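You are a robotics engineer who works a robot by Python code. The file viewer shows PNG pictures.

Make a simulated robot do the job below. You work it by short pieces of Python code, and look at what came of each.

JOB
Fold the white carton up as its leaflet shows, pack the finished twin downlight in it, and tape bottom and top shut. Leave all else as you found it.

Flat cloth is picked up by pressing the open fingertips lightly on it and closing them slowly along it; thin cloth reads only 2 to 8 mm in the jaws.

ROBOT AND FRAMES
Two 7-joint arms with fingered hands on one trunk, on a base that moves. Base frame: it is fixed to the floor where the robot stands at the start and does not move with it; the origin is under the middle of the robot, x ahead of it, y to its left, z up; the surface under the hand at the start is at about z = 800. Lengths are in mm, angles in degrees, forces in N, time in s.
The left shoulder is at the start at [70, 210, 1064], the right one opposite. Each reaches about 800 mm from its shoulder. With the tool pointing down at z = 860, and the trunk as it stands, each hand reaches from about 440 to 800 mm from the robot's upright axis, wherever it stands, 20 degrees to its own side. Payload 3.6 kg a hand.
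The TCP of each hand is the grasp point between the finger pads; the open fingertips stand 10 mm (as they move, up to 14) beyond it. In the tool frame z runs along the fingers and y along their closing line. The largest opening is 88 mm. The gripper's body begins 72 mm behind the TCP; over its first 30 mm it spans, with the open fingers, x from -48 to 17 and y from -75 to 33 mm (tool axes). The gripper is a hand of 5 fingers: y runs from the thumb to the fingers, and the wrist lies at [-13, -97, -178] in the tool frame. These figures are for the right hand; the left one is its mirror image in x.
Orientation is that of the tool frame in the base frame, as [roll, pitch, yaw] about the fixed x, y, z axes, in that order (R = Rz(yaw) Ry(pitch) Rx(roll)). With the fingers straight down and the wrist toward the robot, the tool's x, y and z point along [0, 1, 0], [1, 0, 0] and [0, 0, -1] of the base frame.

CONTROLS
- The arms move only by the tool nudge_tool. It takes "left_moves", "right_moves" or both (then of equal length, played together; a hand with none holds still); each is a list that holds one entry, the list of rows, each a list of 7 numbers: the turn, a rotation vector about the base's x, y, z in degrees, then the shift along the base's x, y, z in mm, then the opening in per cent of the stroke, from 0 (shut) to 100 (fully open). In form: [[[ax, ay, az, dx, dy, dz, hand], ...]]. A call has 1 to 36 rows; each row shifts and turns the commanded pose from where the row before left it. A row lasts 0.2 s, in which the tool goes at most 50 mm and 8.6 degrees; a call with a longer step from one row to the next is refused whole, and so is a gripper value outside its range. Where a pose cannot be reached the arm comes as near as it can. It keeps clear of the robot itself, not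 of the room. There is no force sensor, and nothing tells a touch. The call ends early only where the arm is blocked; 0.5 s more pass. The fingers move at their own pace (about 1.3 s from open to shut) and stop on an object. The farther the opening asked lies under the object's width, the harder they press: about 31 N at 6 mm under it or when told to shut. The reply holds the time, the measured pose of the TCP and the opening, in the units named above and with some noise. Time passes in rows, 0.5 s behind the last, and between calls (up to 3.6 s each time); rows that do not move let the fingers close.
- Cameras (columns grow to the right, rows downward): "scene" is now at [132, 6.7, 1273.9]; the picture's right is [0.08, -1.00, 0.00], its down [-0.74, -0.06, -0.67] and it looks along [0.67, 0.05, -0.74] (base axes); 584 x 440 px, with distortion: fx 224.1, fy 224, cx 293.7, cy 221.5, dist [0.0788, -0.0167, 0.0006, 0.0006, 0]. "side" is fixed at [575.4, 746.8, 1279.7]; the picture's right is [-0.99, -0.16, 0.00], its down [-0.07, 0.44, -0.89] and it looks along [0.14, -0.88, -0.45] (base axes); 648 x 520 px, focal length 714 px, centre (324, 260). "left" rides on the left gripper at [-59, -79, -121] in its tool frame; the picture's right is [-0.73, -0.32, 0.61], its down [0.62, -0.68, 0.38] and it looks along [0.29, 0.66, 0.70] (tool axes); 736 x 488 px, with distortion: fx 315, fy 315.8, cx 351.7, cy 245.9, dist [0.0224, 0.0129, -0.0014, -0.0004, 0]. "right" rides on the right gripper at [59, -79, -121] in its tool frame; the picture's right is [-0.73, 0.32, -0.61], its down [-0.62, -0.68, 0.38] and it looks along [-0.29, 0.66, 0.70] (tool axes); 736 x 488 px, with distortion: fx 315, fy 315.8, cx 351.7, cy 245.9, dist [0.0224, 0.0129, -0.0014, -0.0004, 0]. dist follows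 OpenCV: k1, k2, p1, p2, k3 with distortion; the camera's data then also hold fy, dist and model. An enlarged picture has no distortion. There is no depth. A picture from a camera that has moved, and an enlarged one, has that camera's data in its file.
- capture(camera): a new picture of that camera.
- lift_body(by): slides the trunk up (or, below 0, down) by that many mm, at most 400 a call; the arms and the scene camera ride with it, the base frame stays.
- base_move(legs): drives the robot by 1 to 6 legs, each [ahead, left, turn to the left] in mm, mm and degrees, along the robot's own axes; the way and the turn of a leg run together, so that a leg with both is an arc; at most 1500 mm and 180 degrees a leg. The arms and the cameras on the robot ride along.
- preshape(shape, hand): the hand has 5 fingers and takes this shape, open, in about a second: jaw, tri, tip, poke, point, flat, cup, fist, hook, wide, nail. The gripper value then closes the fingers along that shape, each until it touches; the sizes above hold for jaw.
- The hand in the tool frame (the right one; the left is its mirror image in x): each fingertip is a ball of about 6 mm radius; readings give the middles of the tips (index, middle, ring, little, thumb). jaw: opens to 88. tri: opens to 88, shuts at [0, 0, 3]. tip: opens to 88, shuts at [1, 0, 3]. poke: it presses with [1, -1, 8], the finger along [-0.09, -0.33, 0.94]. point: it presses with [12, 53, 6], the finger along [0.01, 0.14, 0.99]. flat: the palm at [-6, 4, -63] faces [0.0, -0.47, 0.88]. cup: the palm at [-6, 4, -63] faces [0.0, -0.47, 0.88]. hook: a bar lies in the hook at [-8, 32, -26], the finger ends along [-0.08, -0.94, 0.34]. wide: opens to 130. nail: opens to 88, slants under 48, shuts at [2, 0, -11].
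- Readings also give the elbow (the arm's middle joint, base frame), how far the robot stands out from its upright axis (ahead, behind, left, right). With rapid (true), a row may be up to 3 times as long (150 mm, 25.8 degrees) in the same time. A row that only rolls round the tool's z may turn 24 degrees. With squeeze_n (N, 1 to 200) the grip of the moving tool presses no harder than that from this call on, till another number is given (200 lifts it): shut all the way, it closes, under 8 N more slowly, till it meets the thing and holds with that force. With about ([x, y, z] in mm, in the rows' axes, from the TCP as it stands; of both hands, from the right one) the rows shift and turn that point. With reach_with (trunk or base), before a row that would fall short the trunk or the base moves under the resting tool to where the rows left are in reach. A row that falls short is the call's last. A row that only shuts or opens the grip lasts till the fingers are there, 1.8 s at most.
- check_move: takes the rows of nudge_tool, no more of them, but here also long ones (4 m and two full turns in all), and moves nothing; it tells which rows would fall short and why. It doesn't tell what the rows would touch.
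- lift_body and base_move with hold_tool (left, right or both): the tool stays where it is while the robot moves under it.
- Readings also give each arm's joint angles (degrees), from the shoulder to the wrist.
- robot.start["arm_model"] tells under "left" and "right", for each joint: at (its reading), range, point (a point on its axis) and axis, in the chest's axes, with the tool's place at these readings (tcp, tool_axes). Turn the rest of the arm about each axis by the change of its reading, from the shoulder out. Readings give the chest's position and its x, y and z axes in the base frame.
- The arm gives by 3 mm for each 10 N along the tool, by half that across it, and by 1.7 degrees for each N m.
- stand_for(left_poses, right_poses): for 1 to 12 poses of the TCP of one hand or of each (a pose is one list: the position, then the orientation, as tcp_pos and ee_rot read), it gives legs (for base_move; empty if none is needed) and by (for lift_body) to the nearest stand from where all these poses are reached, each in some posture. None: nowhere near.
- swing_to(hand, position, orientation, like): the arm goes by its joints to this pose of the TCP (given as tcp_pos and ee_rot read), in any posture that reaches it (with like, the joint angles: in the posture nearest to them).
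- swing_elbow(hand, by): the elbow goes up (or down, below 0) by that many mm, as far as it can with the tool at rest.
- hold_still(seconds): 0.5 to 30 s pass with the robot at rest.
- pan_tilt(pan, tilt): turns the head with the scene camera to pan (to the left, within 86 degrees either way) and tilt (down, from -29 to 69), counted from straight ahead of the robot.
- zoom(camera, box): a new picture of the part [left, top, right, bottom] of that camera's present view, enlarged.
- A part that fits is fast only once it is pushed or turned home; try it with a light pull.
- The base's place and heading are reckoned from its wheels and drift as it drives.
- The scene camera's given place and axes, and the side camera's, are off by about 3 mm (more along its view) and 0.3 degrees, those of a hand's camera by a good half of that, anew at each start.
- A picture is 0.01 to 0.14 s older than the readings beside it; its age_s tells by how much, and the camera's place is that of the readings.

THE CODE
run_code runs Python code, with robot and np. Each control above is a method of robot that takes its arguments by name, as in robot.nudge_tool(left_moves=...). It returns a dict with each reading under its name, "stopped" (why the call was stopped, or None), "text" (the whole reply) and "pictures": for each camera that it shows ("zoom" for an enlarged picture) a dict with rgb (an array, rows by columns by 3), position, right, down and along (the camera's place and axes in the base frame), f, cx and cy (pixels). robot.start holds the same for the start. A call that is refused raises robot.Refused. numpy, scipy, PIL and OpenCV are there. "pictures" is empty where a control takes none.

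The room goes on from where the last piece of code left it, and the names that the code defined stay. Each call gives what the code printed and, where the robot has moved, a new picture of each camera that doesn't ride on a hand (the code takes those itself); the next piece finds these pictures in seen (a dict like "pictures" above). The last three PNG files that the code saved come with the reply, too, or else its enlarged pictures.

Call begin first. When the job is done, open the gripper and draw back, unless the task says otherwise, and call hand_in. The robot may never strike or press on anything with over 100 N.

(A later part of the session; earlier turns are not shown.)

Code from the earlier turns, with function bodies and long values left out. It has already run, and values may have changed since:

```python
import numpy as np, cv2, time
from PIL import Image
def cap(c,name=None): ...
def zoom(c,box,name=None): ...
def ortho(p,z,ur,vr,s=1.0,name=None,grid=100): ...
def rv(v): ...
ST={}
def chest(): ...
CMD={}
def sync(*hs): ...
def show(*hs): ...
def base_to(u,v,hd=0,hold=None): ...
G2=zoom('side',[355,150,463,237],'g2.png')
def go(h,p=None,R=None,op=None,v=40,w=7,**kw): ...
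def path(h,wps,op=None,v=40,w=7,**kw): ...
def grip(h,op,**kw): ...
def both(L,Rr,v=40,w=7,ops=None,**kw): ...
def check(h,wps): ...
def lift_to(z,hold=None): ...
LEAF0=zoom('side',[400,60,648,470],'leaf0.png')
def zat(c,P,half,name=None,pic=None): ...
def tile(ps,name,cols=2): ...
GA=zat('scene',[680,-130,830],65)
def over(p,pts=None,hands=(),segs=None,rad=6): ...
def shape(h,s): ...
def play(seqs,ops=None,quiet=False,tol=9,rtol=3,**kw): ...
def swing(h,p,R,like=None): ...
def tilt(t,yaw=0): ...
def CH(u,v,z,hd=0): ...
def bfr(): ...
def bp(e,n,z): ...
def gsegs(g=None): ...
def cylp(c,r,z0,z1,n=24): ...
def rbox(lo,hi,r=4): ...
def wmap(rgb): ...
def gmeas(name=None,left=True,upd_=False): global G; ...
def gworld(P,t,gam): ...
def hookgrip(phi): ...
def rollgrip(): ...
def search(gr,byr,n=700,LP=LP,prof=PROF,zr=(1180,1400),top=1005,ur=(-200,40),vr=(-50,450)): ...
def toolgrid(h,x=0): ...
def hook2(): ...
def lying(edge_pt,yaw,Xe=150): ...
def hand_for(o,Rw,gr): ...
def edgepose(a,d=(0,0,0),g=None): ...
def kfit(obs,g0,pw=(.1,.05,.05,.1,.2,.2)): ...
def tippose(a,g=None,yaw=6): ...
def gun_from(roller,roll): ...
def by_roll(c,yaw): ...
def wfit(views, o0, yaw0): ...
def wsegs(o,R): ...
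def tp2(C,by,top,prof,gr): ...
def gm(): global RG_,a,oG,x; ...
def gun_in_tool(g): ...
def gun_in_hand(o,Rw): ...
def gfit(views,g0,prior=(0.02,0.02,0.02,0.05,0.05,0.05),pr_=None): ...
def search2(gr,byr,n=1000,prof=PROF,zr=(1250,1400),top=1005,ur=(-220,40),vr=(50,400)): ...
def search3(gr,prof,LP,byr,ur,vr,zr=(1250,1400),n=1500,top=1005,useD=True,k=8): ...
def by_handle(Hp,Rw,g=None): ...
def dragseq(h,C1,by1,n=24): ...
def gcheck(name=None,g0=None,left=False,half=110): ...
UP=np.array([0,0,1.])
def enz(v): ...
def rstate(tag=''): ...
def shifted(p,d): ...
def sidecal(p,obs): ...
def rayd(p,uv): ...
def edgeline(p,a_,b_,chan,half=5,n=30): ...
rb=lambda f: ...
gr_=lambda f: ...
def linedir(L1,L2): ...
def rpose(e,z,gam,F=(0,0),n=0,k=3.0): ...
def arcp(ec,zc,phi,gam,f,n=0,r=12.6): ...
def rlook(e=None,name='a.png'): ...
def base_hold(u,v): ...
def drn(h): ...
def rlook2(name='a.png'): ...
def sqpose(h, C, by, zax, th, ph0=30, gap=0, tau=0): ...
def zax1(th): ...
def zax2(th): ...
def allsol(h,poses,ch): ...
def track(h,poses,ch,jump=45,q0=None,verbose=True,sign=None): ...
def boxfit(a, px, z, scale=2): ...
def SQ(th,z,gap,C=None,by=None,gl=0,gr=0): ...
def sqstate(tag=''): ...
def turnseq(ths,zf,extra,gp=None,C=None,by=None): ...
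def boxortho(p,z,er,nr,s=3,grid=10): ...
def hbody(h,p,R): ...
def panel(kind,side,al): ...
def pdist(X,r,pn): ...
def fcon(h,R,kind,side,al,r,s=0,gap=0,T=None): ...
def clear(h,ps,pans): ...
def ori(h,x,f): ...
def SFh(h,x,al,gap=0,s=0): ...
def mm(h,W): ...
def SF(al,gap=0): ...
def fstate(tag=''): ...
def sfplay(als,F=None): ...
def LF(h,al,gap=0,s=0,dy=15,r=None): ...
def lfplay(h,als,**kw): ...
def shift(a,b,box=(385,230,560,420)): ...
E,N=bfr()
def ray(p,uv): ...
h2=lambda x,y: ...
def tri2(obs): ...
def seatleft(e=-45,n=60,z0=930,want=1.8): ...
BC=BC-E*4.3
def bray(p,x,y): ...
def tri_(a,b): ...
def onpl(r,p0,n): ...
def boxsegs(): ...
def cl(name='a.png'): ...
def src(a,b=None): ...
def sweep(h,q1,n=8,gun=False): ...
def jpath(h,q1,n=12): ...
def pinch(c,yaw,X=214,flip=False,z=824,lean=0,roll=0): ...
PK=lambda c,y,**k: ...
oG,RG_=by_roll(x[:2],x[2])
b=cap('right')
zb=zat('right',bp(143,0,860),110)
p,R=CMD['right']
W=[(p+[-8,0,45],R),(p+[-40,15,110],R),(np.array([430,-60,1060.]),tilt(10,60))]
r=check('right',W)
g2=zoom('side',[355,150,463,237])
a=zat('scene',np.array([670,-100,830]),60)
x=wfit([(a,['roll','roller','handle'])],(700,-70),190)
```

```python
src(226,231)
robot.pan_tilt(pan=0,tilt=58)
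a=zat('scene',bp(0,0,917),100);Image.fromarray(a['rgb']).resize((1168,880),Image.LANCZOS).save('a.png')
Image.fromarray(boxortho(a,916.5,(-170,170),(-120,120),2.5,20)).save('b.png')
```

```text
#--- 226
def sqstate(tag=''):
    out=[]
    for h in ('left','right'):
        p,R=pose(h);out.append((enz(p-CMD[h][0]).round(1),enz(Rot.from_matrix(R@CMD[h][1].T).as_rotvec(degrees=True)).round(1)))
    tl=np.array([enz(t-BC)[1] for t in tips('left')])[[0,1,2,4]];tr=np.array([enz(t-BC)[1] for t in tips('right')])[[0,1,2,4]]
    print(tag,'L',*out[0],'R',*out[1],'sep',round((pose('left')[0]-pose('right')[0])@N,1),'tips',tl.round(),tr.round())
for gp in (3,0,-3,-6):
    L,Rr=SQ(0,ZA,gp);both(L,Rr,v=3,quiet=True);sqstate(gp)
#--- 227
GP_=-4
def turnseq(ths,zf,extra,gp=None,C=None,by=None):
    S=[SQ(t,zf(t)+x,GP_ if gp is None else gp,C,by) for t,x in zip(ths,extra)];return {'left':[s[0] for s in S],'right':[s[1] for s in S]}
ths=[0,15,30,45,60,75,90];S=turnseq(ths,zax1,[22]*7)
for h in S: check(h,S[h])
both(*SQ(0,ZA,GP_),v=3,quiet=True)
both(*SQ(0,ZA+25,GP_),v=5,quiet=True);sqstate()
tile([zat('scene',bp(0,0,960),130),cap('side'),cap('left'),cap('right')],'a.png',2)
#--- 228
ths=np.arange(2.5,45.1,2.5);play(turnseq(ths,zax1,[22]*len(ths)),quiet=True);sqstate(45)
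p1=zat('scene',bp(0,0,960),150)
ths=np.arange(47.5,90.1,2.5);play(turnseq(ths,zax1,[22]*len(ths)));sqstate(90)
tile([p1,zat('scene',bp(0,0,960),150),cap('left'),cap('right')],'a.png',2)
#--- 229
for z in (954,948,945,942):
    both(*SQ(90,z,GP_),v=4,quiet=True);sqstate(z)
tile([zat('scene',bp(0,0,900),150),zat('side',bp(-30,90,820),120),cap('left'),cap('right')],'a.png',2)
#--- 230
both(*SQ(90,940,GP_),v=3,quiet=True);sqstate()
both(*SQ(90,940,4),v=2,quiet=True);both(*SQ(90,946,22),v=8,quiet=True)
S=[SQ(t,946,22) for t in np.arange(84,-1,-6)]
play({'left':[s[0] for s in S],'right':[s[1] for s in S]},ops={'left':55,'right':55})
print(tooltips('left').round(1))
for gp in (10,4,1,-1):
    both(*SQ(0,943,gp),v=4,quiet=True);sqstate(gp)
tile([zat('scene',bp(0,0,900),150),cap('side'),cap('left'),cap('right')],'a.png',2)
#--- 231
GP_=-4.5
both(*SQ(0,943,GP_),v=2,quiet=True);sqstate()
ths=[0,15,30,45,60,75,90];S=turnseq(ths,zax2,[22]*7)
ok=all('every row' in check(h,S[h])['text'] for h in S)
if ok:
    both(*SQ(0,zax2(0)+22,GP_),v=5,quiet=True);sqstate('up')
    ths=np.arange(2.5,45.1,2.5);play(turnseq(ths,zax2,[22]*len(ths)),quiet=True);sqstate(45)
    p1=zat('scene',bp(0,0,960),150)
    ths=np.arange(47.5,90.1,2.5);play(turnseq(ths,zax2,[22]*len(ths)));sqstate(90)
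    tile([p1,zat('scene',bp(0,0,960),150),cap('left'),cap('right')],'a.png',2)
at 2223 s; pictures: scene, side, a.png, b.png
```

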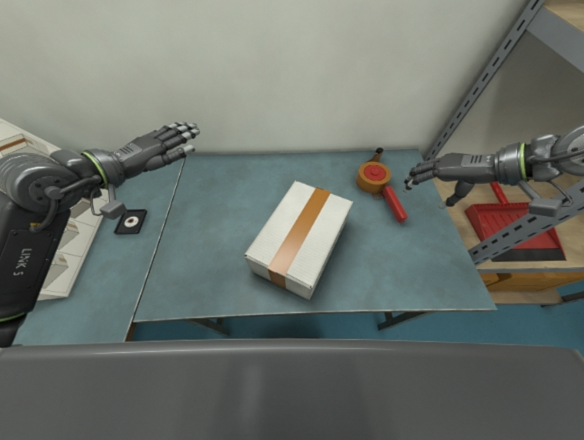

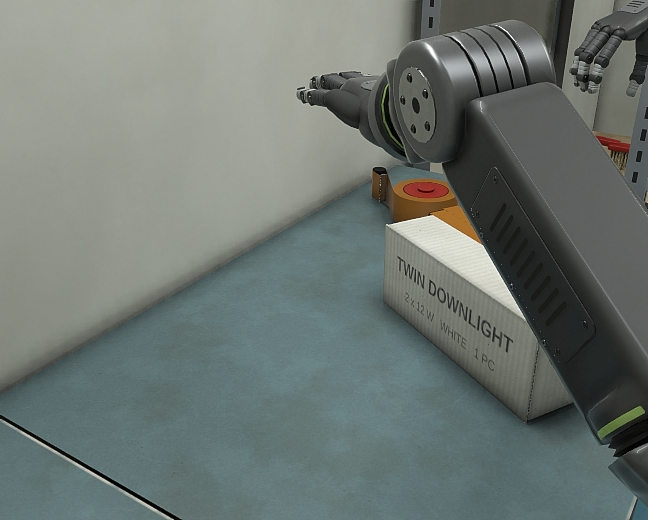

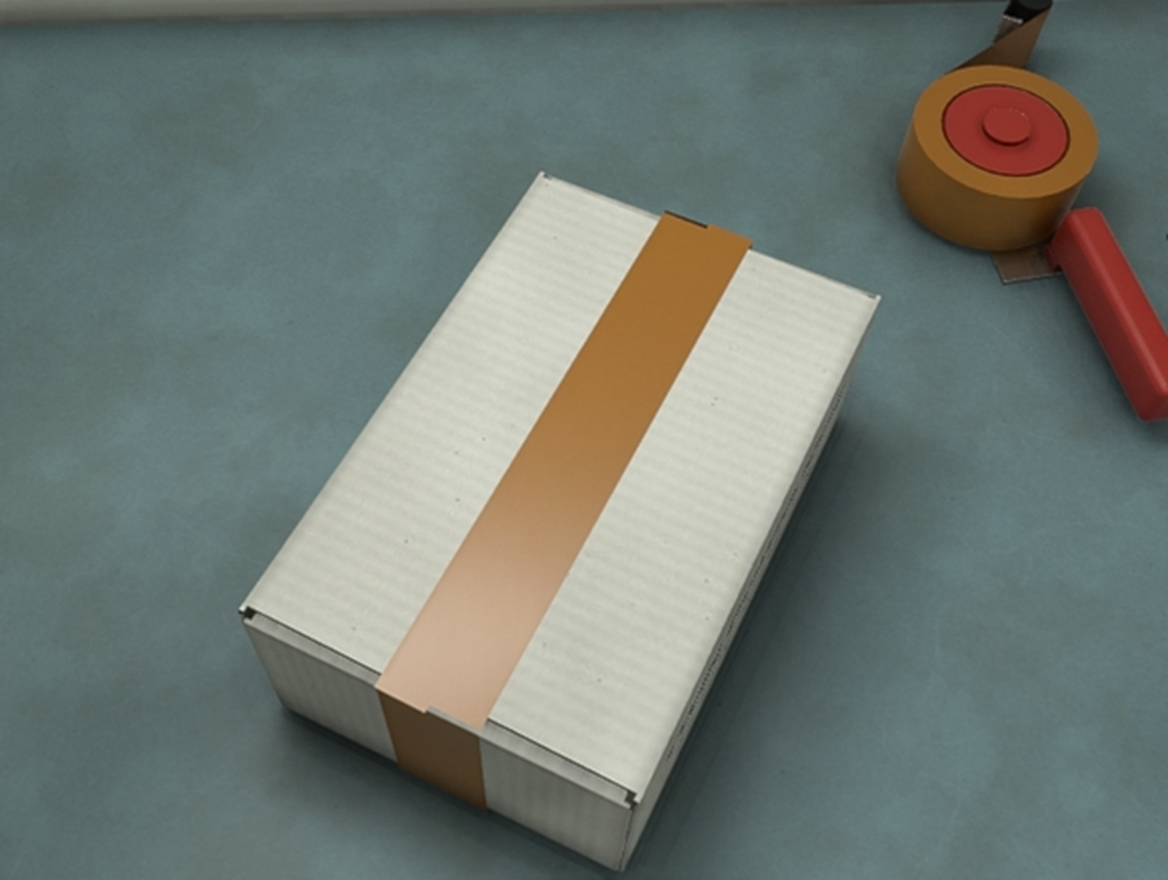

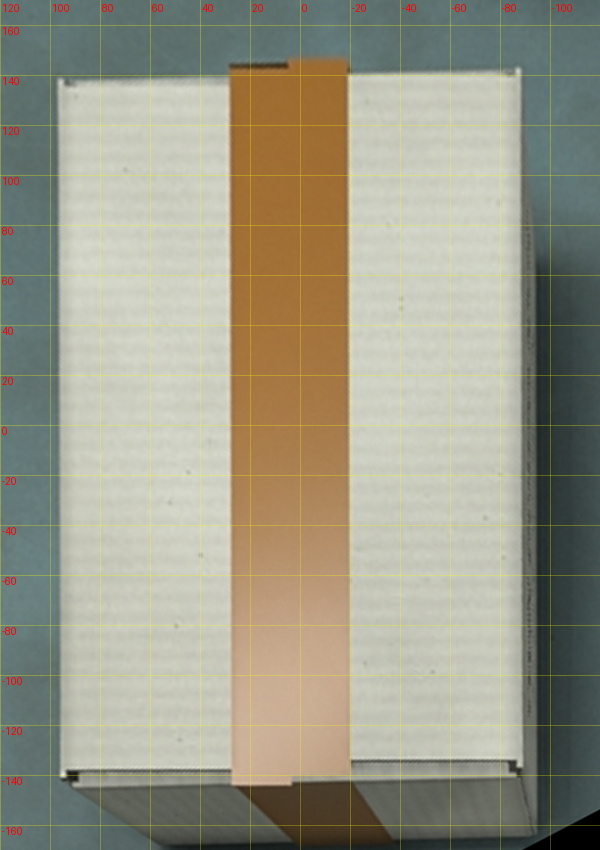

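```python
BC=BC+N*4.2+E*0.5;BY=62.6;E,N=bfr()
def SQe(C,by,gap,z=866,e=-45,ph=(12,15)):
    Rz=rv([0,0,by]);c=np.array([C[0],C[1],0.])+Rz@[0,-e,0]
    return sqpose('left',c,by,z,90,ph[0],gap),sqpose('right',c,by,z,90,ph[1],gap)
WAY=[(BC[:2],BY),((520,215),74),((600,240),85),((668,255),91.3)]
for ch in (CH(20,250,1250,-10),CH(20,250,1200,-10),CH(20,270,1250,-15),CH(20,240,1220,0)):
    out=[]
    for i,h in enumerate(('left','right')):
        W=[SQe(*WAY[0],30,z=980)[i]]+[SQe(c,y,0)[i] for c,y in WAY]+[SQe(*WAY[-1],30,z=980)[i]]
        for sg in (1,-1):
            sc,qs,ps=track(h,W,ch,verbose=False,sign=sg);print(ch[0],h,sg,round(sc),qs[0].round().astype(int).tolist(),qs[-2].round().astype(int).tolist(),'el',ps[1,3].round(),ps[-2,3].round())
show('left','right')
```

```text
[  20.  250. 1250.] left 1 12 [88, 54, -120, 89, 151, -66, 83] [59, 36, -90, 38, 149, -69, 81] el [ 362.  606. 1141.] [ 374.  559. 1114.]
[  20.  250. 1250.] left -1 14 [88, 54, -120, 89, -29, 66, -97] [68, 34, -120, 38, -4, 67, -108] el [ 378.  595. 1165.] [ 390.  549. 1138.]
[  20.  250. 1250.] right 1 -50 [14, 69, -45, 131, 94, -39, 148] [66, -2, -120, 5, 172, -84, 78] el [  76. -216. 1068.] [ 328.  -50. 1146.]
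[  20.  250. 1250.] right -1 -50 [40, 74, -75, 131, -80, 29, -34] [76, 8, -135, 35, 6, 68, -104] el [ 123. -234. 1112.] [ 323.   18. 1108.]
[  20.  250. 1200.] left 1 11 [95, 57, -120, 94, 151, -68, 88] [64, 44, -90, 52, 146, -66, 89] el [ 358.  626. 1119.] [ 369.  596. 1093.]
[  20.  250. 1200.] left -1 13 [95, 57, -120, 94, -29, 68, -92] [70, 43, -105, 52, -22, 63, -96] el [ 374.  615. 1145.] [ 379.  592. 1112.]
[  20.  250. 1200.] right 1 -50 [9, 68, -30, 137, 94, -47, 156] [56, 8, -45, 35, 93, -88, 99] el [  57. -216. 1015.] [ 339.   15. 1096.]
[  20.  250. 1200.] right -1 -50 [9, 68, -30, 137, -86, 47, -24] [56, 8, -45, 35, -87, 88, -81] el [  57. -216. 1015.] [ 339.   15. 1096.]
[  20.  270. 1250.] left 1 15 [77, 62, -105, 94, 142, -65, 90] [51, 44, -75, 48, 138, -65, 87] el [ 379.  619. 1146.] [ 374.  591. 1105.]
[  20.  270. 1250.] left -1 19 [88, 60, -120, 94, -31, 62, -95] [64, 44, -105, 48, -17, 61, -102] el [ 395.  607. 1169.] [ 394.  586. 1137.]
[  20.  270. 1250.] right 1 -99 [95, 64, -135, 127, 140, -16, 113] [74, 9, -120, 39, 169, -65, 81] el [ 185. -209. 1181.] [ 308.   22. 1119.]
[  20.  270. 1250.] right -1 -99 [95, 64, -135, 127, 140, -16, 113] [74, 9, -120, 39, 169, -65, 81] el [ 185. -209. 1181.] [ 308.   22. 1119.]
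[  20.  240. 1220.] left 1 -9 [92, 40, -120, 82, 154, -71, 83] [66, 13, -105, 11, 159, -82, 77] el [ 351.  589. 1144.] [ 363.  494. 1089.]
[  20.  240. 1220.] left -1 -9 [100, 35, -135, 82, -13, 68, -106] [68, 12, -135, 11, 9, 82, -106] el [ 367.  570. 1170.] [ 363.  494. 1089.]
[  20.  240. 1220.] right 1 -50 [-37, 89, 0, 141, 102, -20, 148] [53, 12, -30, 28, 84, -90, 93] el [  77. -227. 1049.] [ 371.    9. 1101.]
[  20.  240. 1220.] right -1 -50 [-37, 89, 0, 141, -78, 20, -32] [53, 12, -30, 28, -96, 90, -87] el [  77. -227. 1049.] [ 371.    9. 1101.]
left: p=[ 486.18  449.72 1081.7 ] z=[ 41. -29. -87.] y=[ 70. -51.  50.] op=0.2 elb=[ 114.  657. 1040.] q=[   1.   48.   10.  130. -111.   56.  172.] dp=[-0.65  0.47 -0.4 ] dr=[0. 0. 0.]
right: p=[ 429.7   -59.37 1059.8 ] z=[  9.  15. -98.] y=[49. 85. 17.] op=62.1 elb=[ 114. -302. 1240.] q=[ 68.  90. -72. 122. -64.  47. 139.] dp=[-0.3   0.63 -0.2 ] dr=[-0.1  -0.17  0.1 ]
  chest [  16.31  214.98 1241.8 ] t 2221.4
at 2223 s; pictures: none, as the robot has not moved
```

```python
WAY=[(BC[:2],BY),((505,215),76),((560,235),91.3),((660,237),91.3)]
e0=-90
for st,en,z in (((-60,250,-10),(28,250,0),1220),((-60,260,-12),(28,250,-3),1250),((-40,250,-10),(28,250,-5),1200)):
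    for i,h in enumerate(('left','right')):
        W1=[SQe(*WAY[0],30,z=980,e=e0)[i]]+[SQe(c,y,0,e=e0)[i] for c,y in WAY[:3]]
        W2=[SQe(c,y,0,e=e0)[i] for c,y in WAY[2:]]+[SQe(*WAY[-1],30,z=980,e=e0)[i]]
        for W,b in ((W1,st),(W2,en)):
            sc,qs,ps=track(h,W,CH(b[0],b[1],z,b[2]),verbose=False,sign=-1);print(b,z,h,round(sc),qs[0].round().astype(int).tolist(),qs[-2].round().astype(int).tolist())
```

```text
(-60, 250, -10) 1220 left 9 [100, 48, -135, 79, -16, 72, -106] [84, 43, -135, 70, -5, 58, -114]
(28, 250, 0) 1220 left 25 [66, 50, -105, 92, -38, 40, -84] [76, 33, -120, 61, -12, 53, -100]
(-60, 250, -10) 1220 right -99 [101, 61, -135, 129, 130, -11, 132] [85, 33, -135, 87, -175, -32, 74]
(28, 250, 0) 1220 right 14 [67, 51, -105, 86, -35, 50, -88] [75, 31, -120, 52, -12, 64, -101]
(-60, 260, -12) 1250 left 12 [96, 49, -135, 79, -16, 69, -108] [79, 42, -135, 67, -2, 57, -117]
(28, 250, -3) 1250 left 27 [62, 52, -105, 89, -35, 39, -90] [72, 34, -120, 59, -10, 53, -104]
(-60, 260, -12) 1250 right -99 [96, 57, -135, 124, 148, -11, 111] [81, 28, -135, 79, -173, -36, 71]
(28, 250, -3) 1250 right 11 [64, 44, -105, 77, -34, 52, -92] [73, 18, -135, 36, 5, 70, -109]
(-40, 250, -10) 1200 left 11 [104, 52, -135, 87, -19, 70, -102] [88, 48, -135, 80, -9, 54, -110]
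(28, 250, -5) 1200 left 26 [67, 59, -105, 99, -39, 38, -82] [71, 45, -105, 71, -28, 52, -89]
(-40, 250, -10) 1200 right 9 [12, 58, -30, 135, -93, 55, -19] [37, 42, -60, 95, -76, 56, -53]
(28, 250, -5) 1200 right 12 [70, 45, -105, 84, -36, 53, -84] [77, 24, -120, 48, -13, 67, -98]
at 2223 s; pictures: none, as the robot has not moved
```

```python
def SL2(C,by,gap,z=868,e=-55,a=48):
    Rz=rv([0,0,by]);E_,N_=Rz@[0,-1,0.],Rz@[1,0,0.];c=np.array([C[0],C[1],z])+E_*e;out=[];ar=np.radians(a)
    for s in (1,-1):
        zt=-s*N_*np.sin(ar)-UP*np.cos(ar);R=np.stack([np.cross(E_,zt),E_,zt],1)
        R=rv([0,0,s*2.2])@R   # so that thumb and index meet the wall together
        out.append((c+s*N_*(94.3+9+gap),R))
    return out
L,Rr=SL2(BC,BY,0)
for (p,R),sx in ((L,-1),(Rr,1)):
    print([enz(p+R@(np.array(t)*[sx,1,1])-BC).round(1).tolist() for t in ([5,49,2],[-9,50,3],[0,-50,1],[59,-79,-121],[-13,-97,-178])])
WAY=[(BC[:2],BY),((505,215),76),((570,235),91.3),((665,237),91.3)]
for b,z in (((-20,250,-10),1220),((20,250,-8),1240),((20,250,-8),1300),((-20,250,-10),1280)):
    for i,h in enumerate(('left','right')):
      for sg in (1,-1):
        W=[SL2(*WAY[0],30,z=980)[i]]+[SL2(c,y,0)[i] for c,y in WAY]+[SL2(*WAY[-1],30,z=980)[i]]
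        sc,qs,ps=track(h,W,CH(b[0],b[1],z,b[2]),verbose=False,sign=sg);print(b,z,h,sg,round(sc),qs[0].round().astype(int).tolist(),qs[-2].round().astype(int).tolist())
```

```text
[[-5.9, 100.4, 870.4], [-5.2, 109.0, 859.3], [-104.9, 100.6, 867.3], [-135.9, 150.7, 992.8], [-157.3, 240.5, 977.4]]
[[-5.9, -100.4, 870.4], [-5.2, -109.0, 859.3], [-104.9, -100.6, 867.3], [-135.9, -150.7, 992.8], [-157.3, -240.5, 977.4]]
(-20, 250, -10) 1220 left 1 30 [20, 62, -30, 114, 94, -43, 24] [24, 38, -30, 83, 62, -34, 39]
(-20, 250, -10) 1220 left -1 4 [12, 51, -15, 114, -93, 55, -156] [24, 38, -30, 83, -118, 34, -141]
(-20, 250, -10) 1220 right 1 -5 [-14, 21, -15, 149, 13, -70, 68] [39, 1, -15, 54, 57, -52, 3]
(-20, 250, -10) 1220 right -1 -6 [-14, 21, -15, 149, -167, 70, -112] [39, 1, -15, 54, -123, 52, -177]
(20, 250, -8) 1240 left 1 25 [14, 62, -30, 119, 90, -40, 25] [13, 26, -15, 89, 54, -42, 31]
(20, 250, -8) 1240 left -1 6 [14, 62, -30, 119, -90, 40, -155] [13, 26, -15, 89, -126, 42, -149]
(20, 250, -8) 1240 right 1 -9 [-28, 31, -15, 153, 6, -59, 78] [27, -3, 0, 68, 45, -61, 0]
(20, 250, -8) 1240 right -1 -10 [-33, -10, 0, 153, -160, 69, -149] [28, 6, -15, 68, -124, 53, -172]
(20, 250, -8) 1300 left 1 32 [8, 56, -30, 112, 89, -39, 15] [24, 38, -45, 77, 69, -18, 35]
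(20, 250, -8) 1300 left -1 11 [91, 63, -135, 112, -142, -9, -89] [75, 38, -135, 77, -67, -24, -134]
(20, 250, -8) 1300 right 1 1 [-34, 28, -15, 143, 4, -45, 73] [32, 11, -30, 54, 75, -39, -2]
(20, 250, -8) 1300 right -1 -99 [71, 57, -135, 143, -31, -70, 166] [61, 23, -105, 54, 5, 13, 130]
(-20, 250, -10) 1280 left 1 36 [14, 57, -30, 108, 93, -41, 15] [29, 39, -45, 72, 77, -20, 29]
(-20, 250, -10) 1280 left -1 -99 [96, 63, -135, 108, -163, -12, -64] [53, 46, -90, 72, -22, 0, 156]
(-20, 250, -10) 1280 right 1 3 [-22, 20, -15, 141, 11, -56, 64] [47, 7, -45, 34, 95, -35, -12]
(-20, 250, -10) 1280 right -1 -99 [42, 62, -90, 141, -15, -58, 141] [67, 10, -120, 34, 19, 24, 131]
at 2223 s; pictures: none, as the robot has not moved
```

```python
WAY=[(BC[:2],BY),((490,210),75),((535,228),88),((600,235),91.3),((665,237),91.3)]
for b,z,ww in (((-90,275,-8),1280,WAY[:3]),((-70,290,-8),1280,WAY[:3]),((10,285,-8),1280,WAY[2:]),((20,300,-8),1280,WAY[2:])):
    for i,h in enumerate(('left','right')):
        W=[SL2(*ww[0],30,z=980)[i]]+[SL2(c,y,0)[i] for c,y in ww]+[SL2(*ww[-1],30,z=980)[i]]
        sc,qs,ps=track(h,W,CH(b[0],b[1],z,b[2]),verbose=False,sign=1);print(b,z,h,round(sc),qs[0].round().astype(int).tolist(),qs[-2].round().astype(int).tolist())
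print(ST['stands out'])
```

```text
(-90, 275, -8) 1280 left 38 [55, 54, -75, 90, 117, -30, 3] [24, 38, -45, 83, 61, -22, 43]
(-90, 275, -8) 1280 right 13 [12, 54, -45, 131, 5, -49, 110] [63, 34, -105, 70, 21, 5, 115]
(-70, 290, -8) 1280 left 38 [53, 54, -75, 95, 110, -27, 11] [21, 38, -45, 88, 50, -22, 53]
(-70, 290, -8) 1280 right 10 [-12, 35, -15, 133, 18, -52, 76] [18, 14, -15, 75, 62, -48, 6]
(10, 285, -8) 1280 left 22 [29, 66, -60, 122, 24, -26, 100] [43, 43, -75, 79, 34, -10, 90]
(10, 285, -8) 1280 right 26 [15, 46, -30, 111, 64, -41, 43] [51, 26, -75, 53, 124, -23, -10]
(20, 300, -8) 1280 left 20 [29, 64, -60, 124, 21, -30, 103] [42, 42, -75, 81, 23, -12, 100]
(20, 300, -8) 1280 right 29 [14, 50, -30, 112, 67, -39, 41] [50, 29, -75, 57, 125, -23, -11]
[546.0, 267.0, 519.0, 582.0]
at 2223 s; pictures: none, as the robot has not moved
```

```python
lift_to(1400);shape('left','jaw');grip('right',100,quiet=True)
base_to(-90,275,-8);show('left','right')
L,Rr=SL2(BC,BY,45,z=1110)
TQ={}
for h,t in (('left',L),('right',Rr)):
    sc,qs,ps=track(h,[t,(t[0]-[0,0,110],t[1])],chest(),sign=1);TQ[h]=qs[0]
    sweep(h,qs[0],6)
```

```text
base [-87.62 278.89   0.  ] -7.600000000000001 None
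left: p=[ 405.73  449.41 1241.2 ] z=[ 37. -34. -86.] y=[ 63. -59.  50.] op=87.3 elb=[  67.  702. 1198.] q=[   1.   48.   10.  131. -111.   56.  172.] dp=[0. 0. 0.] dr=[0. 0. 0.]
right: p=[ 284.03  -47.   1218.4 ] z=[ 11.  13. -99.] y=[60. 78. 17.] op=85.8 elb=[ -62. -248. 1399.] q=[ 66.  90. -70. 122. -64.  47. 139.] dp=[0. 0. 0.] dr=[0. 0. 0.]
  chest [ -90.51  278.25 1397.7 ] t 2229.5
left margin 42
   [ 464.  349. 1110.] 45 [ 57.  54. -75.  88. 119. -32.   2.] wr [ 436.  518. 1220.] el [ 207.  684. 1293.]
   [ 464.  349. 1000.] 42 [ 39.  42. -60.  71. 118. -37. -16.] wr [ 436.  518. 1110.] el [ 193.  640. 1217.]
[ 403.  449. 1242.] wr [ 285.  577. 1346.] el [  66.  704. 1198.]
[ 379.  361. 1290.] wr [ 321.  552. 1326.] el [  98.  698. 1205.]
[ 403.  334. 1340.] wr [ 352.  527. 1304.] el [ 128.  693. 1216.]
[ 471.  334. 1331.] wr [ 378.  508. 1282.] el [ 153.  689. 1231.]
[ 524.  337. 1251.] wr [ 400.  497. 1259.] el [ 176.  686. 1249.]
[ 515.  341. 1155.] wr [ 419.  500. 1237.] el [ 193.  684. 1270.]
[ 464.  349. 1110.] wr [ 436.  518. 1220.] el [ 207.  684. 1293.]
right margin 11
   [ 328.   86. 1110.] 11 [  1.  51. -30. 133.  12. -49.  99.] wr [ 174.   11. 1220.] el [ -53. -172. 1195.]
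   [ 328.   86. 1000.] 29 [ -7.  40. -30. 115.   4. -32.  92.] wr [ 174.   11. 1110.] el [ -81. -125. 1153.]
[ 280.  -48. 1220.] wr [ 213. -156. 1378.] el [ -65. -247. 1396.]
[ 308.   31. 1237.] wr [ 226. -118. 1347.] el [ -36. -246. 1375.]
[ 333.   81. 1256.] wr [ 229.  -83. 1316.] el [ -16. -241. 1344.]
[ 356.  100. 1260.] wr [ 224.  -51. 1287.] el [  -7. -230. 1306.]
[ 372.   98. 1235.] wr [ 212.  -25. 1261.] el [ -10. -215. 1267.]
[ 366.   88. 1180.] wr [ 195.   -3. 1239.] el [ -26. -196. 1228.]
[ 328.   86. 1110.] wr [ 174.   11. 1220.] el [ -53. -172. 1195.]
at 2230 s; pictures: scene, side
```

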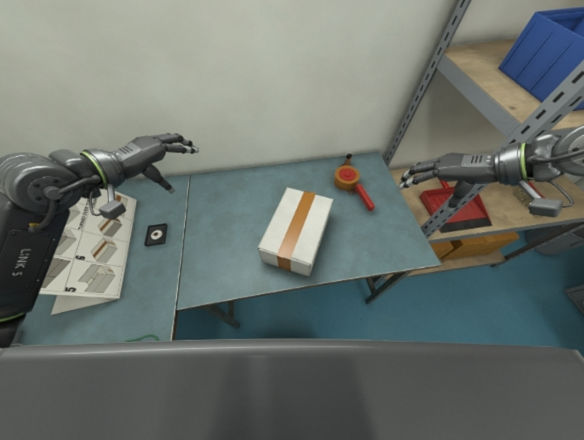

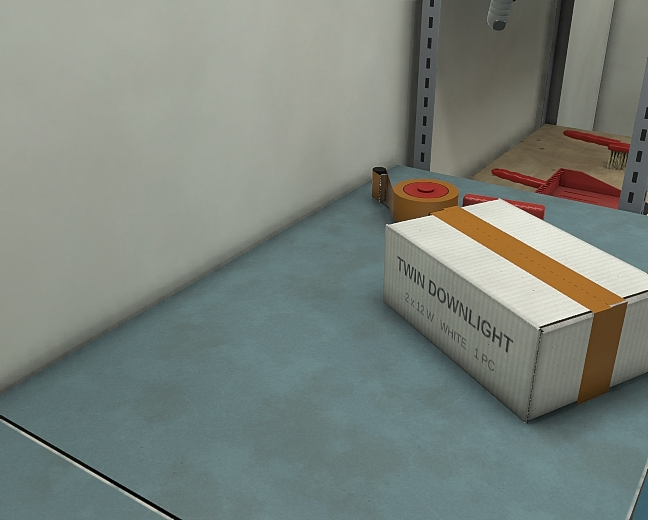

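```python
swing('left',*L,like=TQ['left']);swing('right',*Rr,like=TQ['right'])
lift_to(1290);show('left','right')
robot.pan_tilt(pan=0,tilt=52)
a=zat('scene',bp(0,0,917),95)
tile([boxortho(a,916.5,(-170,170),(-120,120),2.2,20),a],'a.png',2)
for i,h in enumerate(('left','right')): check(h,[SL2(BC,BY,25)[i],SL2(BC,BY,0)[i]]+[SL2(c,y,0)[i] for c,y in WAY[1:3]])
```

```text
left: p=[ 465.32  349.02 1109.8 ] z=[-31. -67. -67.] y=[ 91. -43.   0.] op=87.2 elb=[ 203.  688. 1286.] q=[ 54.  54. -71.  90. 115. -33.   5.] dp=[0. 0. 0.] dr=[0. 0. 0.]
  chest [ -87.92  277.11 1396.3 ] t 2233.8
right: p=[ 327.76   86.46 1110.1 ] z=[ 37.  65. -67.] y=[ 87. -49.  -0.] op=85.8 elb=[ -52. -176. 1199.] q=[  1.  53. -30. 134.  12. -49. 101.] dp=[0. 0. 0.] dr=[0. 0. 0.]
  chest [ -87.76  277.73 1395.9 ] t 2236.2
left: p=[ 464.24  349.96 1004.5 ] z=[-31. -67. -67.] y=[ 91. -43.   0.] op=87.2 elb=[ 202.  690. 1183.] q=[ 54.  54. -71.  90. 116. -33.   5.] dp=[0. 0. 0.] dr=[0. 0. 0.]
right: p=[ 328.98   85.47 1005.4 ] z=[ 37.  65. -67.] y=[ 87. -49.   0.] op=85.8 elb=[ -55. -174. 1092.] q=[  0.  52. -29. 134.  12. -49. 100.] dp=[0. 0. 0.] dr=[0. 0. 0.]
  chest [ -88.54  278.48 1292.1 ] t 2238.0
left every row is in reach
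left fingertips at the last pose, as now bent (base frame): [[620.0, 80.0, 870.0], [625.0, 88.0, 859.0], [630.0, 98.0, 850.0], [633.0, 119.0, 851.0], [531.0, 124.0, 867.0]]
right every row is in reach
right fingertips at the last pose, as now bent (base frame): [[531.0, -98.0, 869.0], [528.0, -106.0, 858.0], [522.0, -116.0, 850.0], [510.0, -132.0, 850.0], [442.0, -55.0, 866.0]]
at 2239 s; pictures: scene, side, a.png
```

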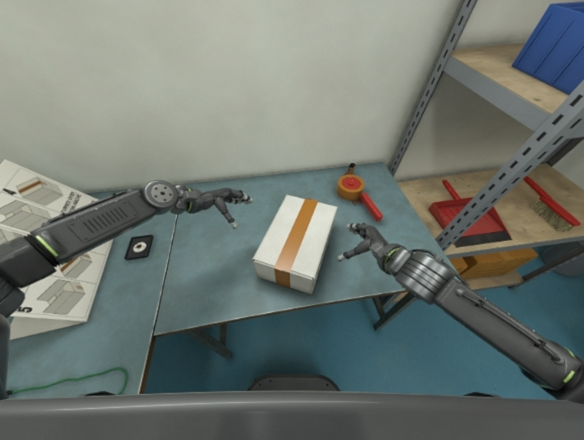

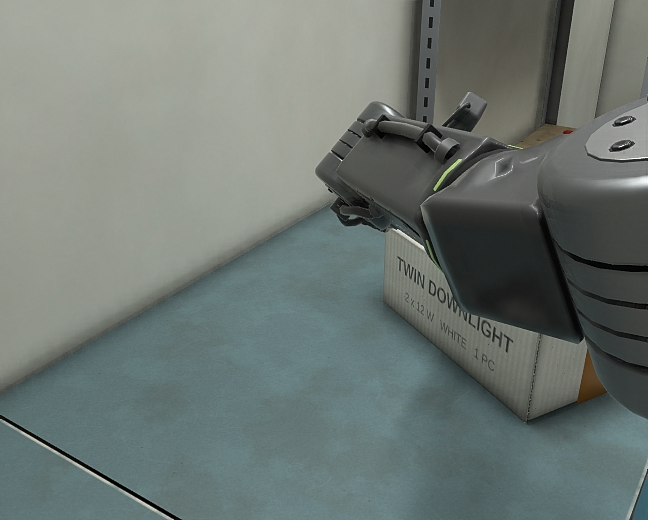

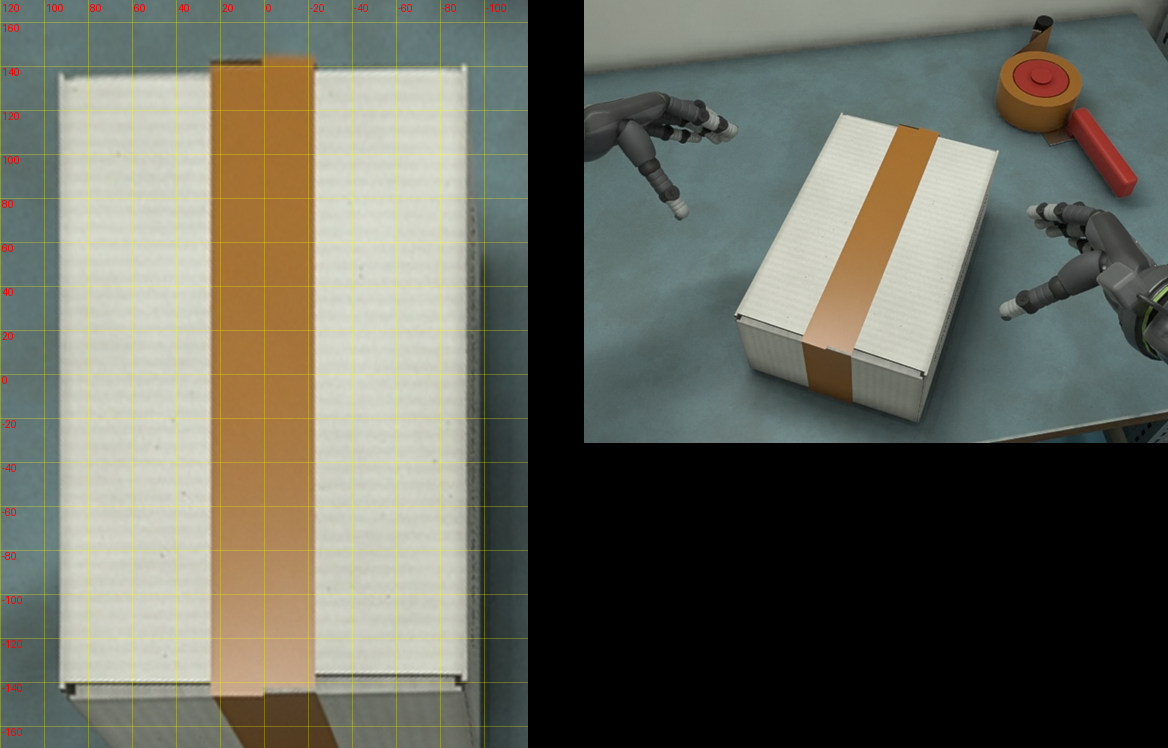

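```python
both(*SL2(BC,BY,25),v=15,quiet=True);sqstate(25)
for gp in (6,2,-1,-3.5):
    both(*SL2(BC,BY,gp),v=4,quiet=True);sqstate(gp)
tile([zat('scene',bp(0,0,900),120),cap('left'),cap('right')],'a.png',2)
```

```text
25 L [ 0.7 -0.8  1.2] [-0.1  0.1 -0.1] R [-2.5  1.8 -1. ] [ 0.1 -0.1  0.2] sep 254.0 tips [125. 134. 144. 125.] [-124. -132. -144. -124.]
6 L [ 0.3 -1.4  0.7] [-0.1  0.1 -0.1] R [-0.8  0.1 -0.4] [ 0.1 -0.1  0.2] sep 217.1 tips [105. 114. 124. 105.] [-106. -115. -126. -107.]
2 L [-0.7  0.5  1.4] [ 0.  -0.  -0.1] R [-1.   1.5 -0.1] [-0.  -0.1  0.1] sep 209.6 tips [103. 112. 122. 103.] [-101. -110. -121. -101.]
-1 L [-0.1  0.2  1. ] [ 0.  -0.  -0.1] R [-1.3  0.  -0.6] [ 0.1 -0.1  0.1] sep 204.8 tips [100. 109. 119. 100.] [ -99. -108. -120. -100.]
-3.5 L [0.  0.  0.8] [-0.   0.1 -0.1] R [-1.8 -1.3 -1.7] [-0.  -0.1  0.2] sep 200.9 tips [ 97. 106. 116.  98.] [ -99. -107. -118.  -99.]
at 2249 s; pictures: scene, side, a.png
```

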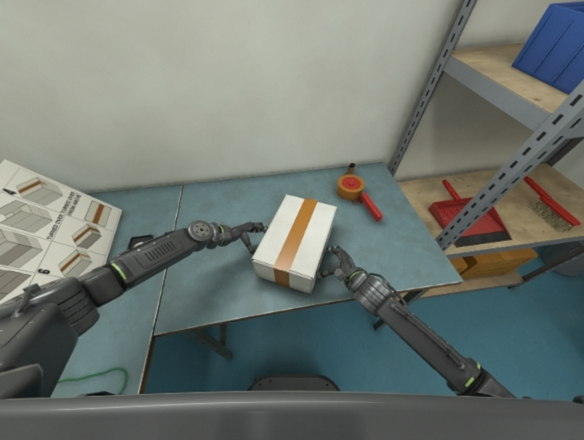

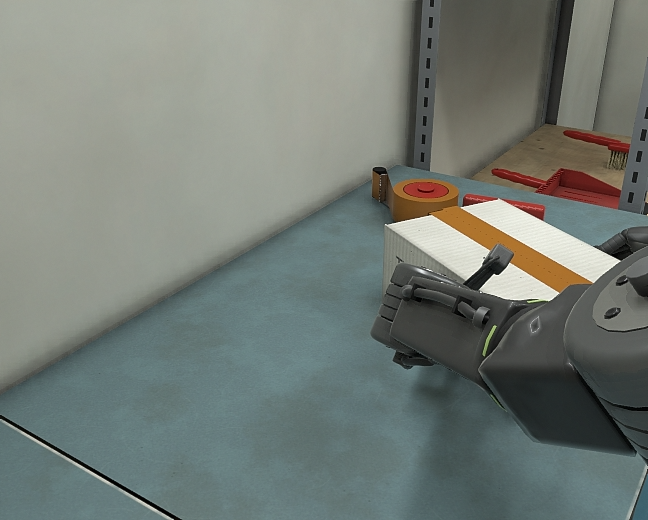

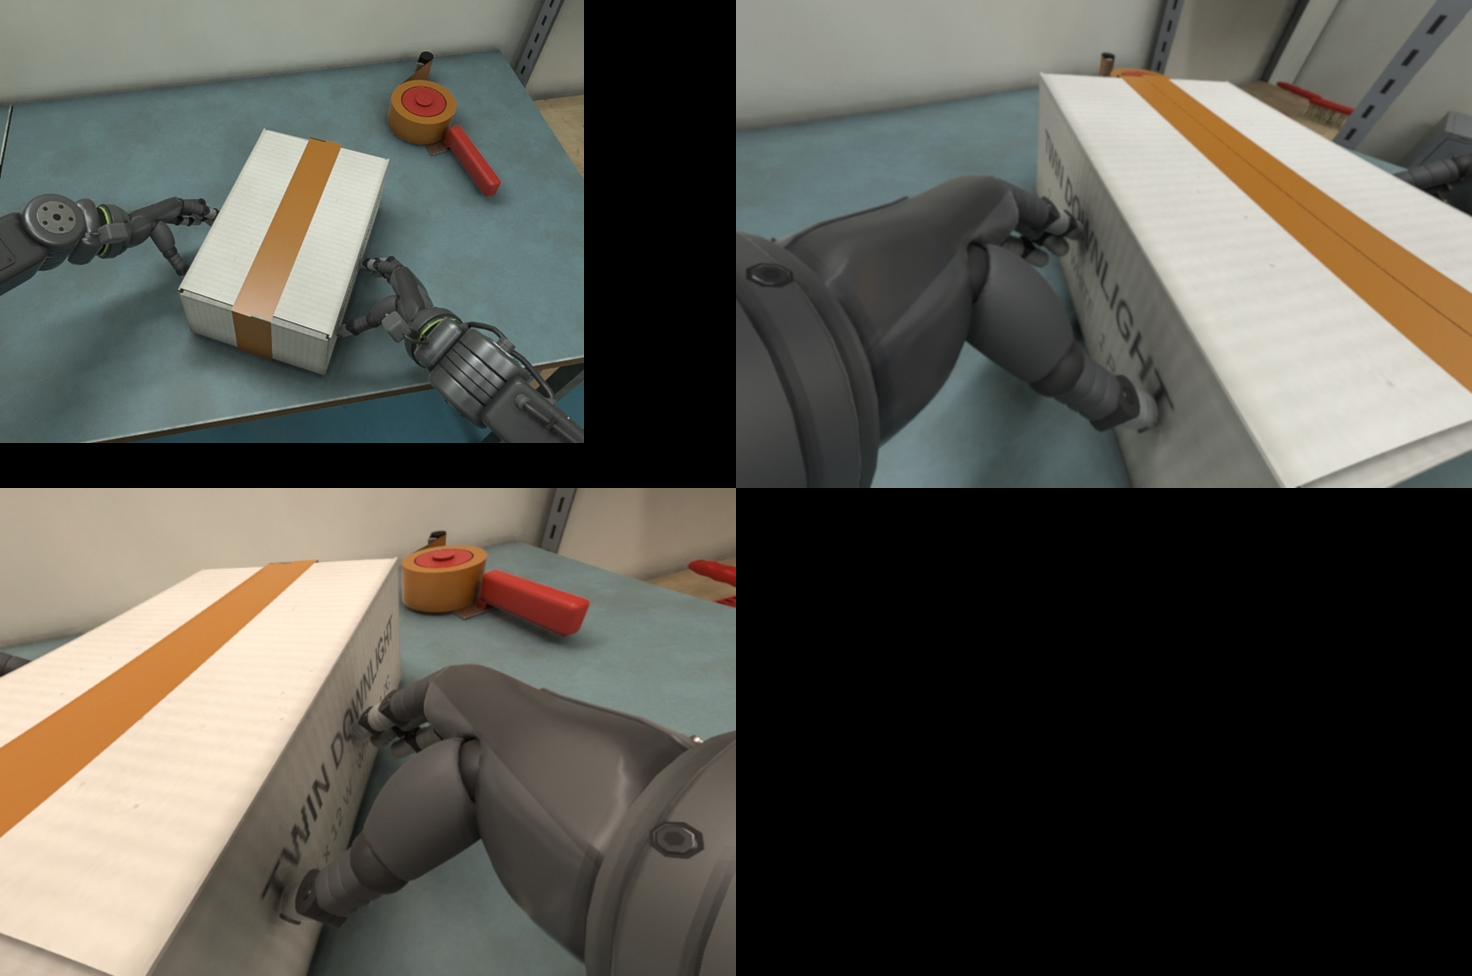

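```python
gp=-6
both(*SL2(BC,BY,gp),v=2,quiet=True);sqstate(gp)
def slide(way,gp,step=6):
    S=[]
    for (c0,y0),(c1,y1) in zip(way[:-1],way[1:]):
        n=int(np.ceil(max(np.linalg.norm(np.subtract(c1,c0))/step,abs(y1-y0)/1.2)))
        S+=[SL2(np.add(c0,np.subtract(c1,c0)*k/n),y0+(y1-y0)*k/n,gp) for k in range(1,n+1)]
    play({'left':[s[0] for s in S],'right':[s[1] for s in S]},quiet=True)
slide(WAY[:3],gp)
BC=np.array([*WAY[2][0],0.]);BY=WAY[2][1];E,N=bfr();sqstate('mid');show('left','right')
a=zat('scene',bp(0,0,917),95)
tile([boxortho(a,916.5,(-170,170),(-120,120),2.2,20),a],'a.png',2)
```

```text
-6 L [-0.4  3.6  2.7] [ 0.1  0.1 -0.4] R [-0.  -5.5  0.1] [-0.3 -0.3 -0.4] sep 203.7 tips [ 98. 107. 117. 100.] [ -99. -109. -121. -100.]
mid L [1.1 4.9 1.2] [0.1 0.  0.4] R [-0.5 -6.5 -0.3] [-0.2  0.1 -1. ] sep 206.1 tips [ 99. 109. 119. 100.] [ -99. -111. -122. -101.]
left: p=[484.67 332.06 869.2 ] z=[  1. -74. -67.] y=[100.   1.   0.] op=76.5 elb=[ 246.  636. 1180.] q=[  65.   43. -113.   82.  127.   14.   15.] dp=[1.24 4.9  1.2 ] dr=[0.1 0.  0.4]
right: p=[475.9  126.17 867.7 ] z=[  6.  74. -67.] y=[100.  -9.  -0.] op=75.7 elb=[ 168. -115. 1164.] q=[  63.   34. -108.   70.   56.    6.   81.] dp=[-0.74 -6.51 -0.3 ] dr=[-0.19  0.15 -0.95]
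  chest [ -86.95  277.88 1292.5 ] t 2257.0
at 2258 s; pictures: scene, side, a.png
```

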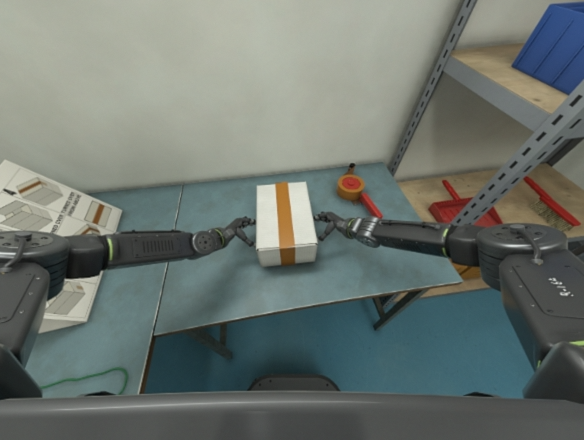

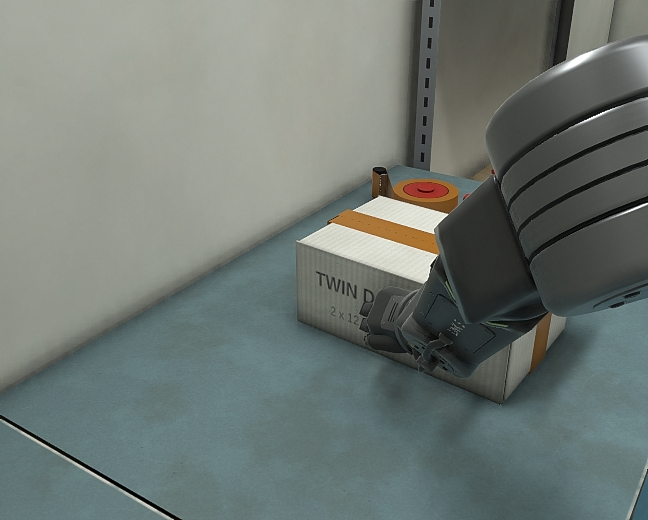

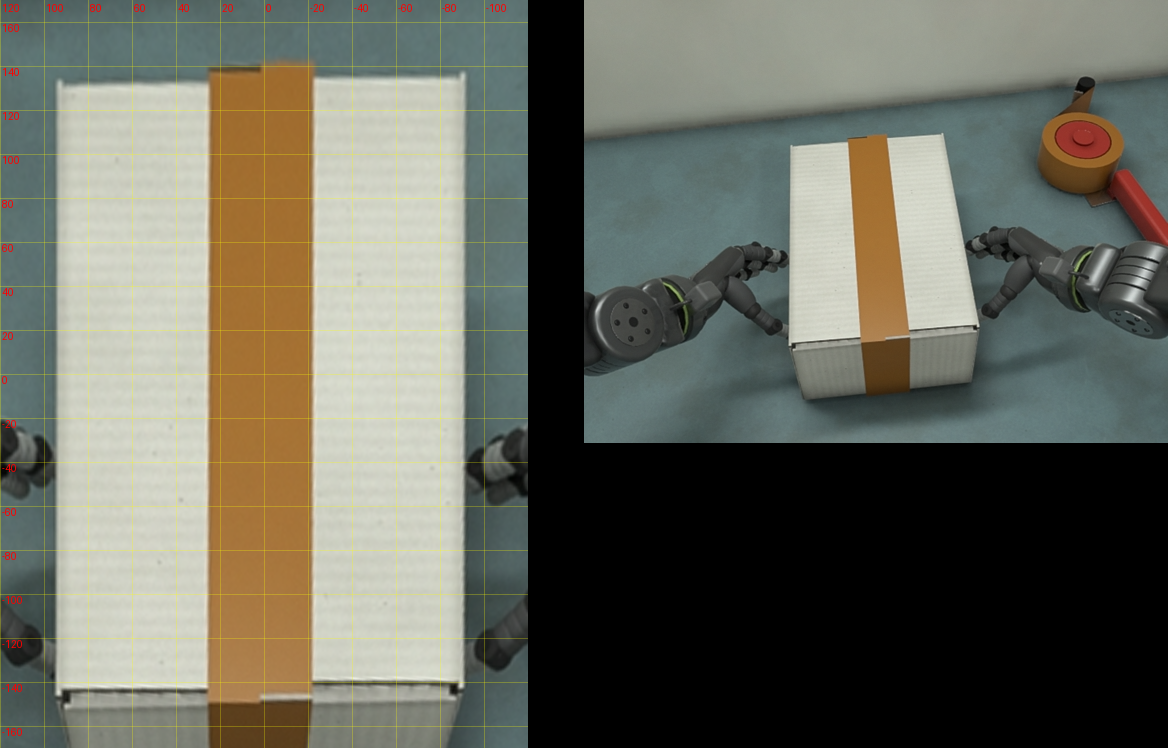

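```python
both(*SL2(BC,BY,10),v=4,quiet=True)
keep={h:CMD[h] for h in CMD}
base_hold(10,285);sync();show('left','right')
a=zat('scene',bp(0,0,917),95)
tile([boxortho(a,916.5,(-170,170),(-120,120),2.2,20),a],'a.png',2)
for i,h in enumerate(('left','right')): check(h,[SL2(c,y,0)[i] for c,y in WAY[2:]]+[SL2(*WAY[-1],30)[i],SL2((600,237),91.3,40,z=1000)[i]])
```

```text
base [  5.   285.76   0.  ] -7.600000000000001 None {}
left: p=[483.01 342.6  866.3 ] z=[ -0. -74. -67.] y=[100.   0.  -1.] op=81.8 elb=[ 319.  678. 1188.] q=[  66.   50. -122.  102.  135.   29.    3.] dp=[0. 0. 0.] dr=[0. 0. 0.]
right: p=[474.12 117.7  867.2 ] z=[  5.  74. -67.] y=[100.  -7.   0.] op=83.4 elb=[ 160. -160. 1123.] q=[ 38.  50. -79.  93.  46.  -6.  70.] dp=[0. 0. 0.] dr=[0. 0. 0.]
  chest [   9.95  285.24 1292.7 ] t 2265.0
left every row is in reach
left fingertips at the last pose, as now bent (base frame): [[694.0, 102.0, 1004.0], [698.0, 110.0, 993.0], [703.0, 120.0, 985.0], [707.0, 141.0, 986.0], [603.0, 141.0, 1001.0]]
right every row is in reach
right fingertips at the last pose, as now bent (base frame): [[585.0, -157.0, 1003.0], [583.0, -165.0, 992.0], [578.0, -175.0, 983.0], [567.0, -193.0, 984.0], [494.0, -118.0, 1000.0]]
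at 2268 s; pictures: scene, side, a.png
```

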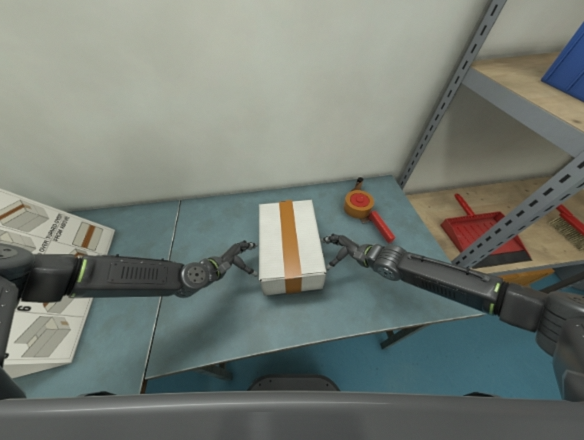

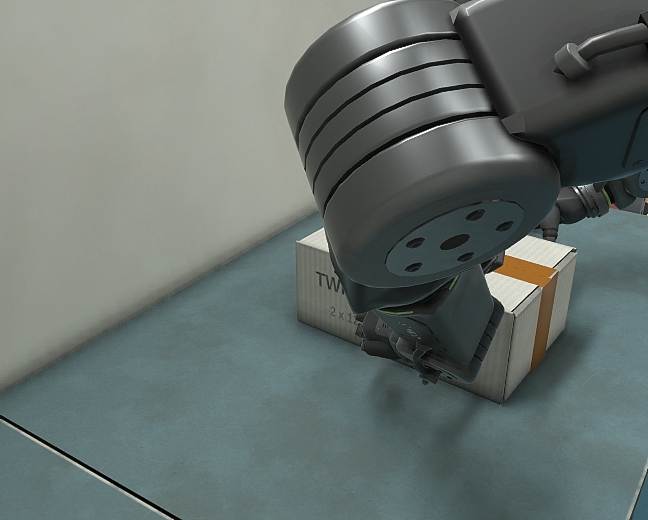

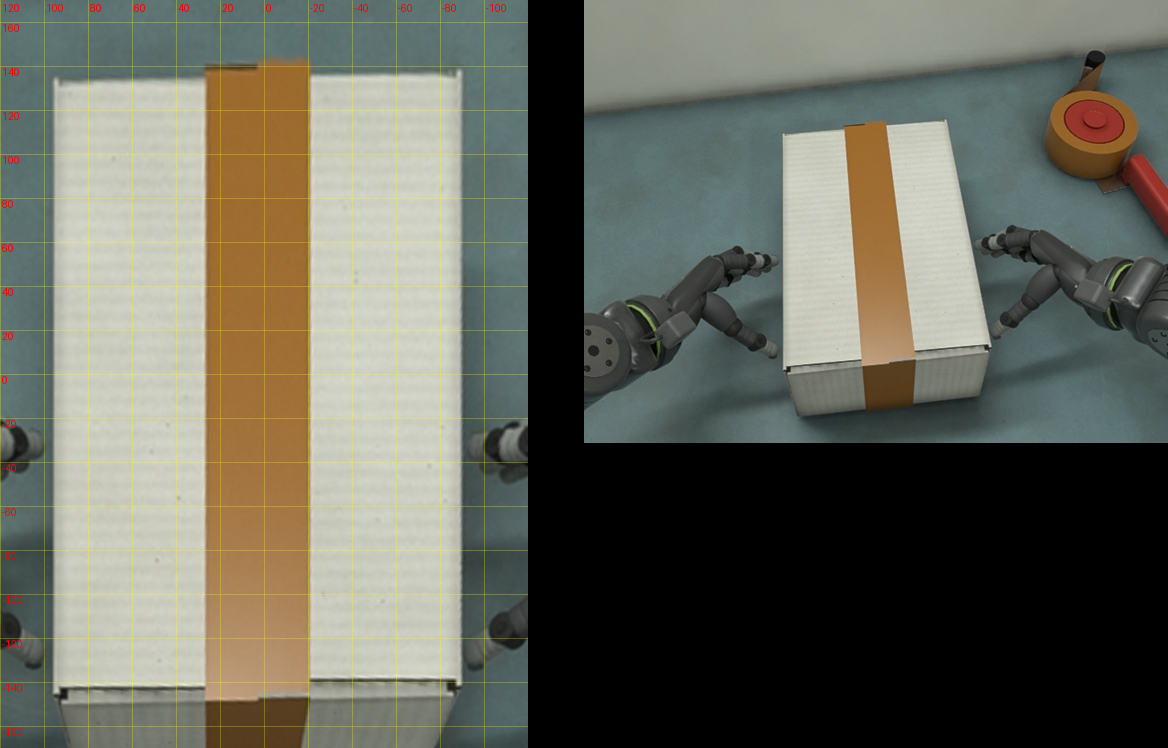

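```python
BC=BC-E*4+N*3
both(*SL2(BC,BY,3),v=4,quiet=True)
gp=-3.5
both(*SL2(BC,BY,gp),v=2,quiet=True);sqstate(gp)
W2=[(BC[:2],BY),((600,236),91.3),((668,238),91.3)]
slide(W2,gp)
BC=np.array([668,238,0.]);BY=91.3;E,N=bfr();sqstate('end')
both(*SL2(BC,BY,6),v=3,quiet=True);both(*SL2(BC,BY,30),v=10,quiet=True)
both(*SL2((620,237),91.3,45,z=1010),v=18)
a=zat('scene',bp(0,0,917),95)
tile([boxortho(a,916.5,(-170,170),(-120,120),2.2,20),a],'a.png',2)
```

```text
-3.5 L [0.4 0.4 2.4] [-0.1 -0.  -0.1] R [ 1.1 -1.7  0.6] [-0.1  0.3  0.1] sep 201.7 tips [ 97. 107. 117.  98.] [ -99. -108. -119. -100.]
end L [0.6 3.6 2.2] [-0.1  0.3 -0.3] R [ 0.2 -2.2  1. ] [-0.3  0.3 -0.1] sep 205.4 tips [101. 110. 120. 102.] [ -97. -108. -120.  -99.]
left: p=[ 563.63  385.2  1010.5 ] z=[  5. -74. -67.] y=[100.   6.   0.] op=85.0 elb=[ 321.  703. 1309.] q=[ 101.   56. -138.  110.  155.   18.   -0.] dp=[1.98 1.18 0.5 ] dr=[-0.1  -0.01  0.  ]
right: p=[ 568.88   86.39 1010.4 ] z=[  1.  74. -67.] y=[100.  -2.  -0.] op=87.0 elb=[ 255. -156. 1300.] q=[  96.   44. -132.   89.   40.    9.  112.] dp=[ 0.5 -1.1  0.4] dr=[-0.3   0.21 -0.28]
  chest [  10.69  284.81 1292.8 ] t 2284.4
at 2284 s; pictures: scene, side, a.png
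```

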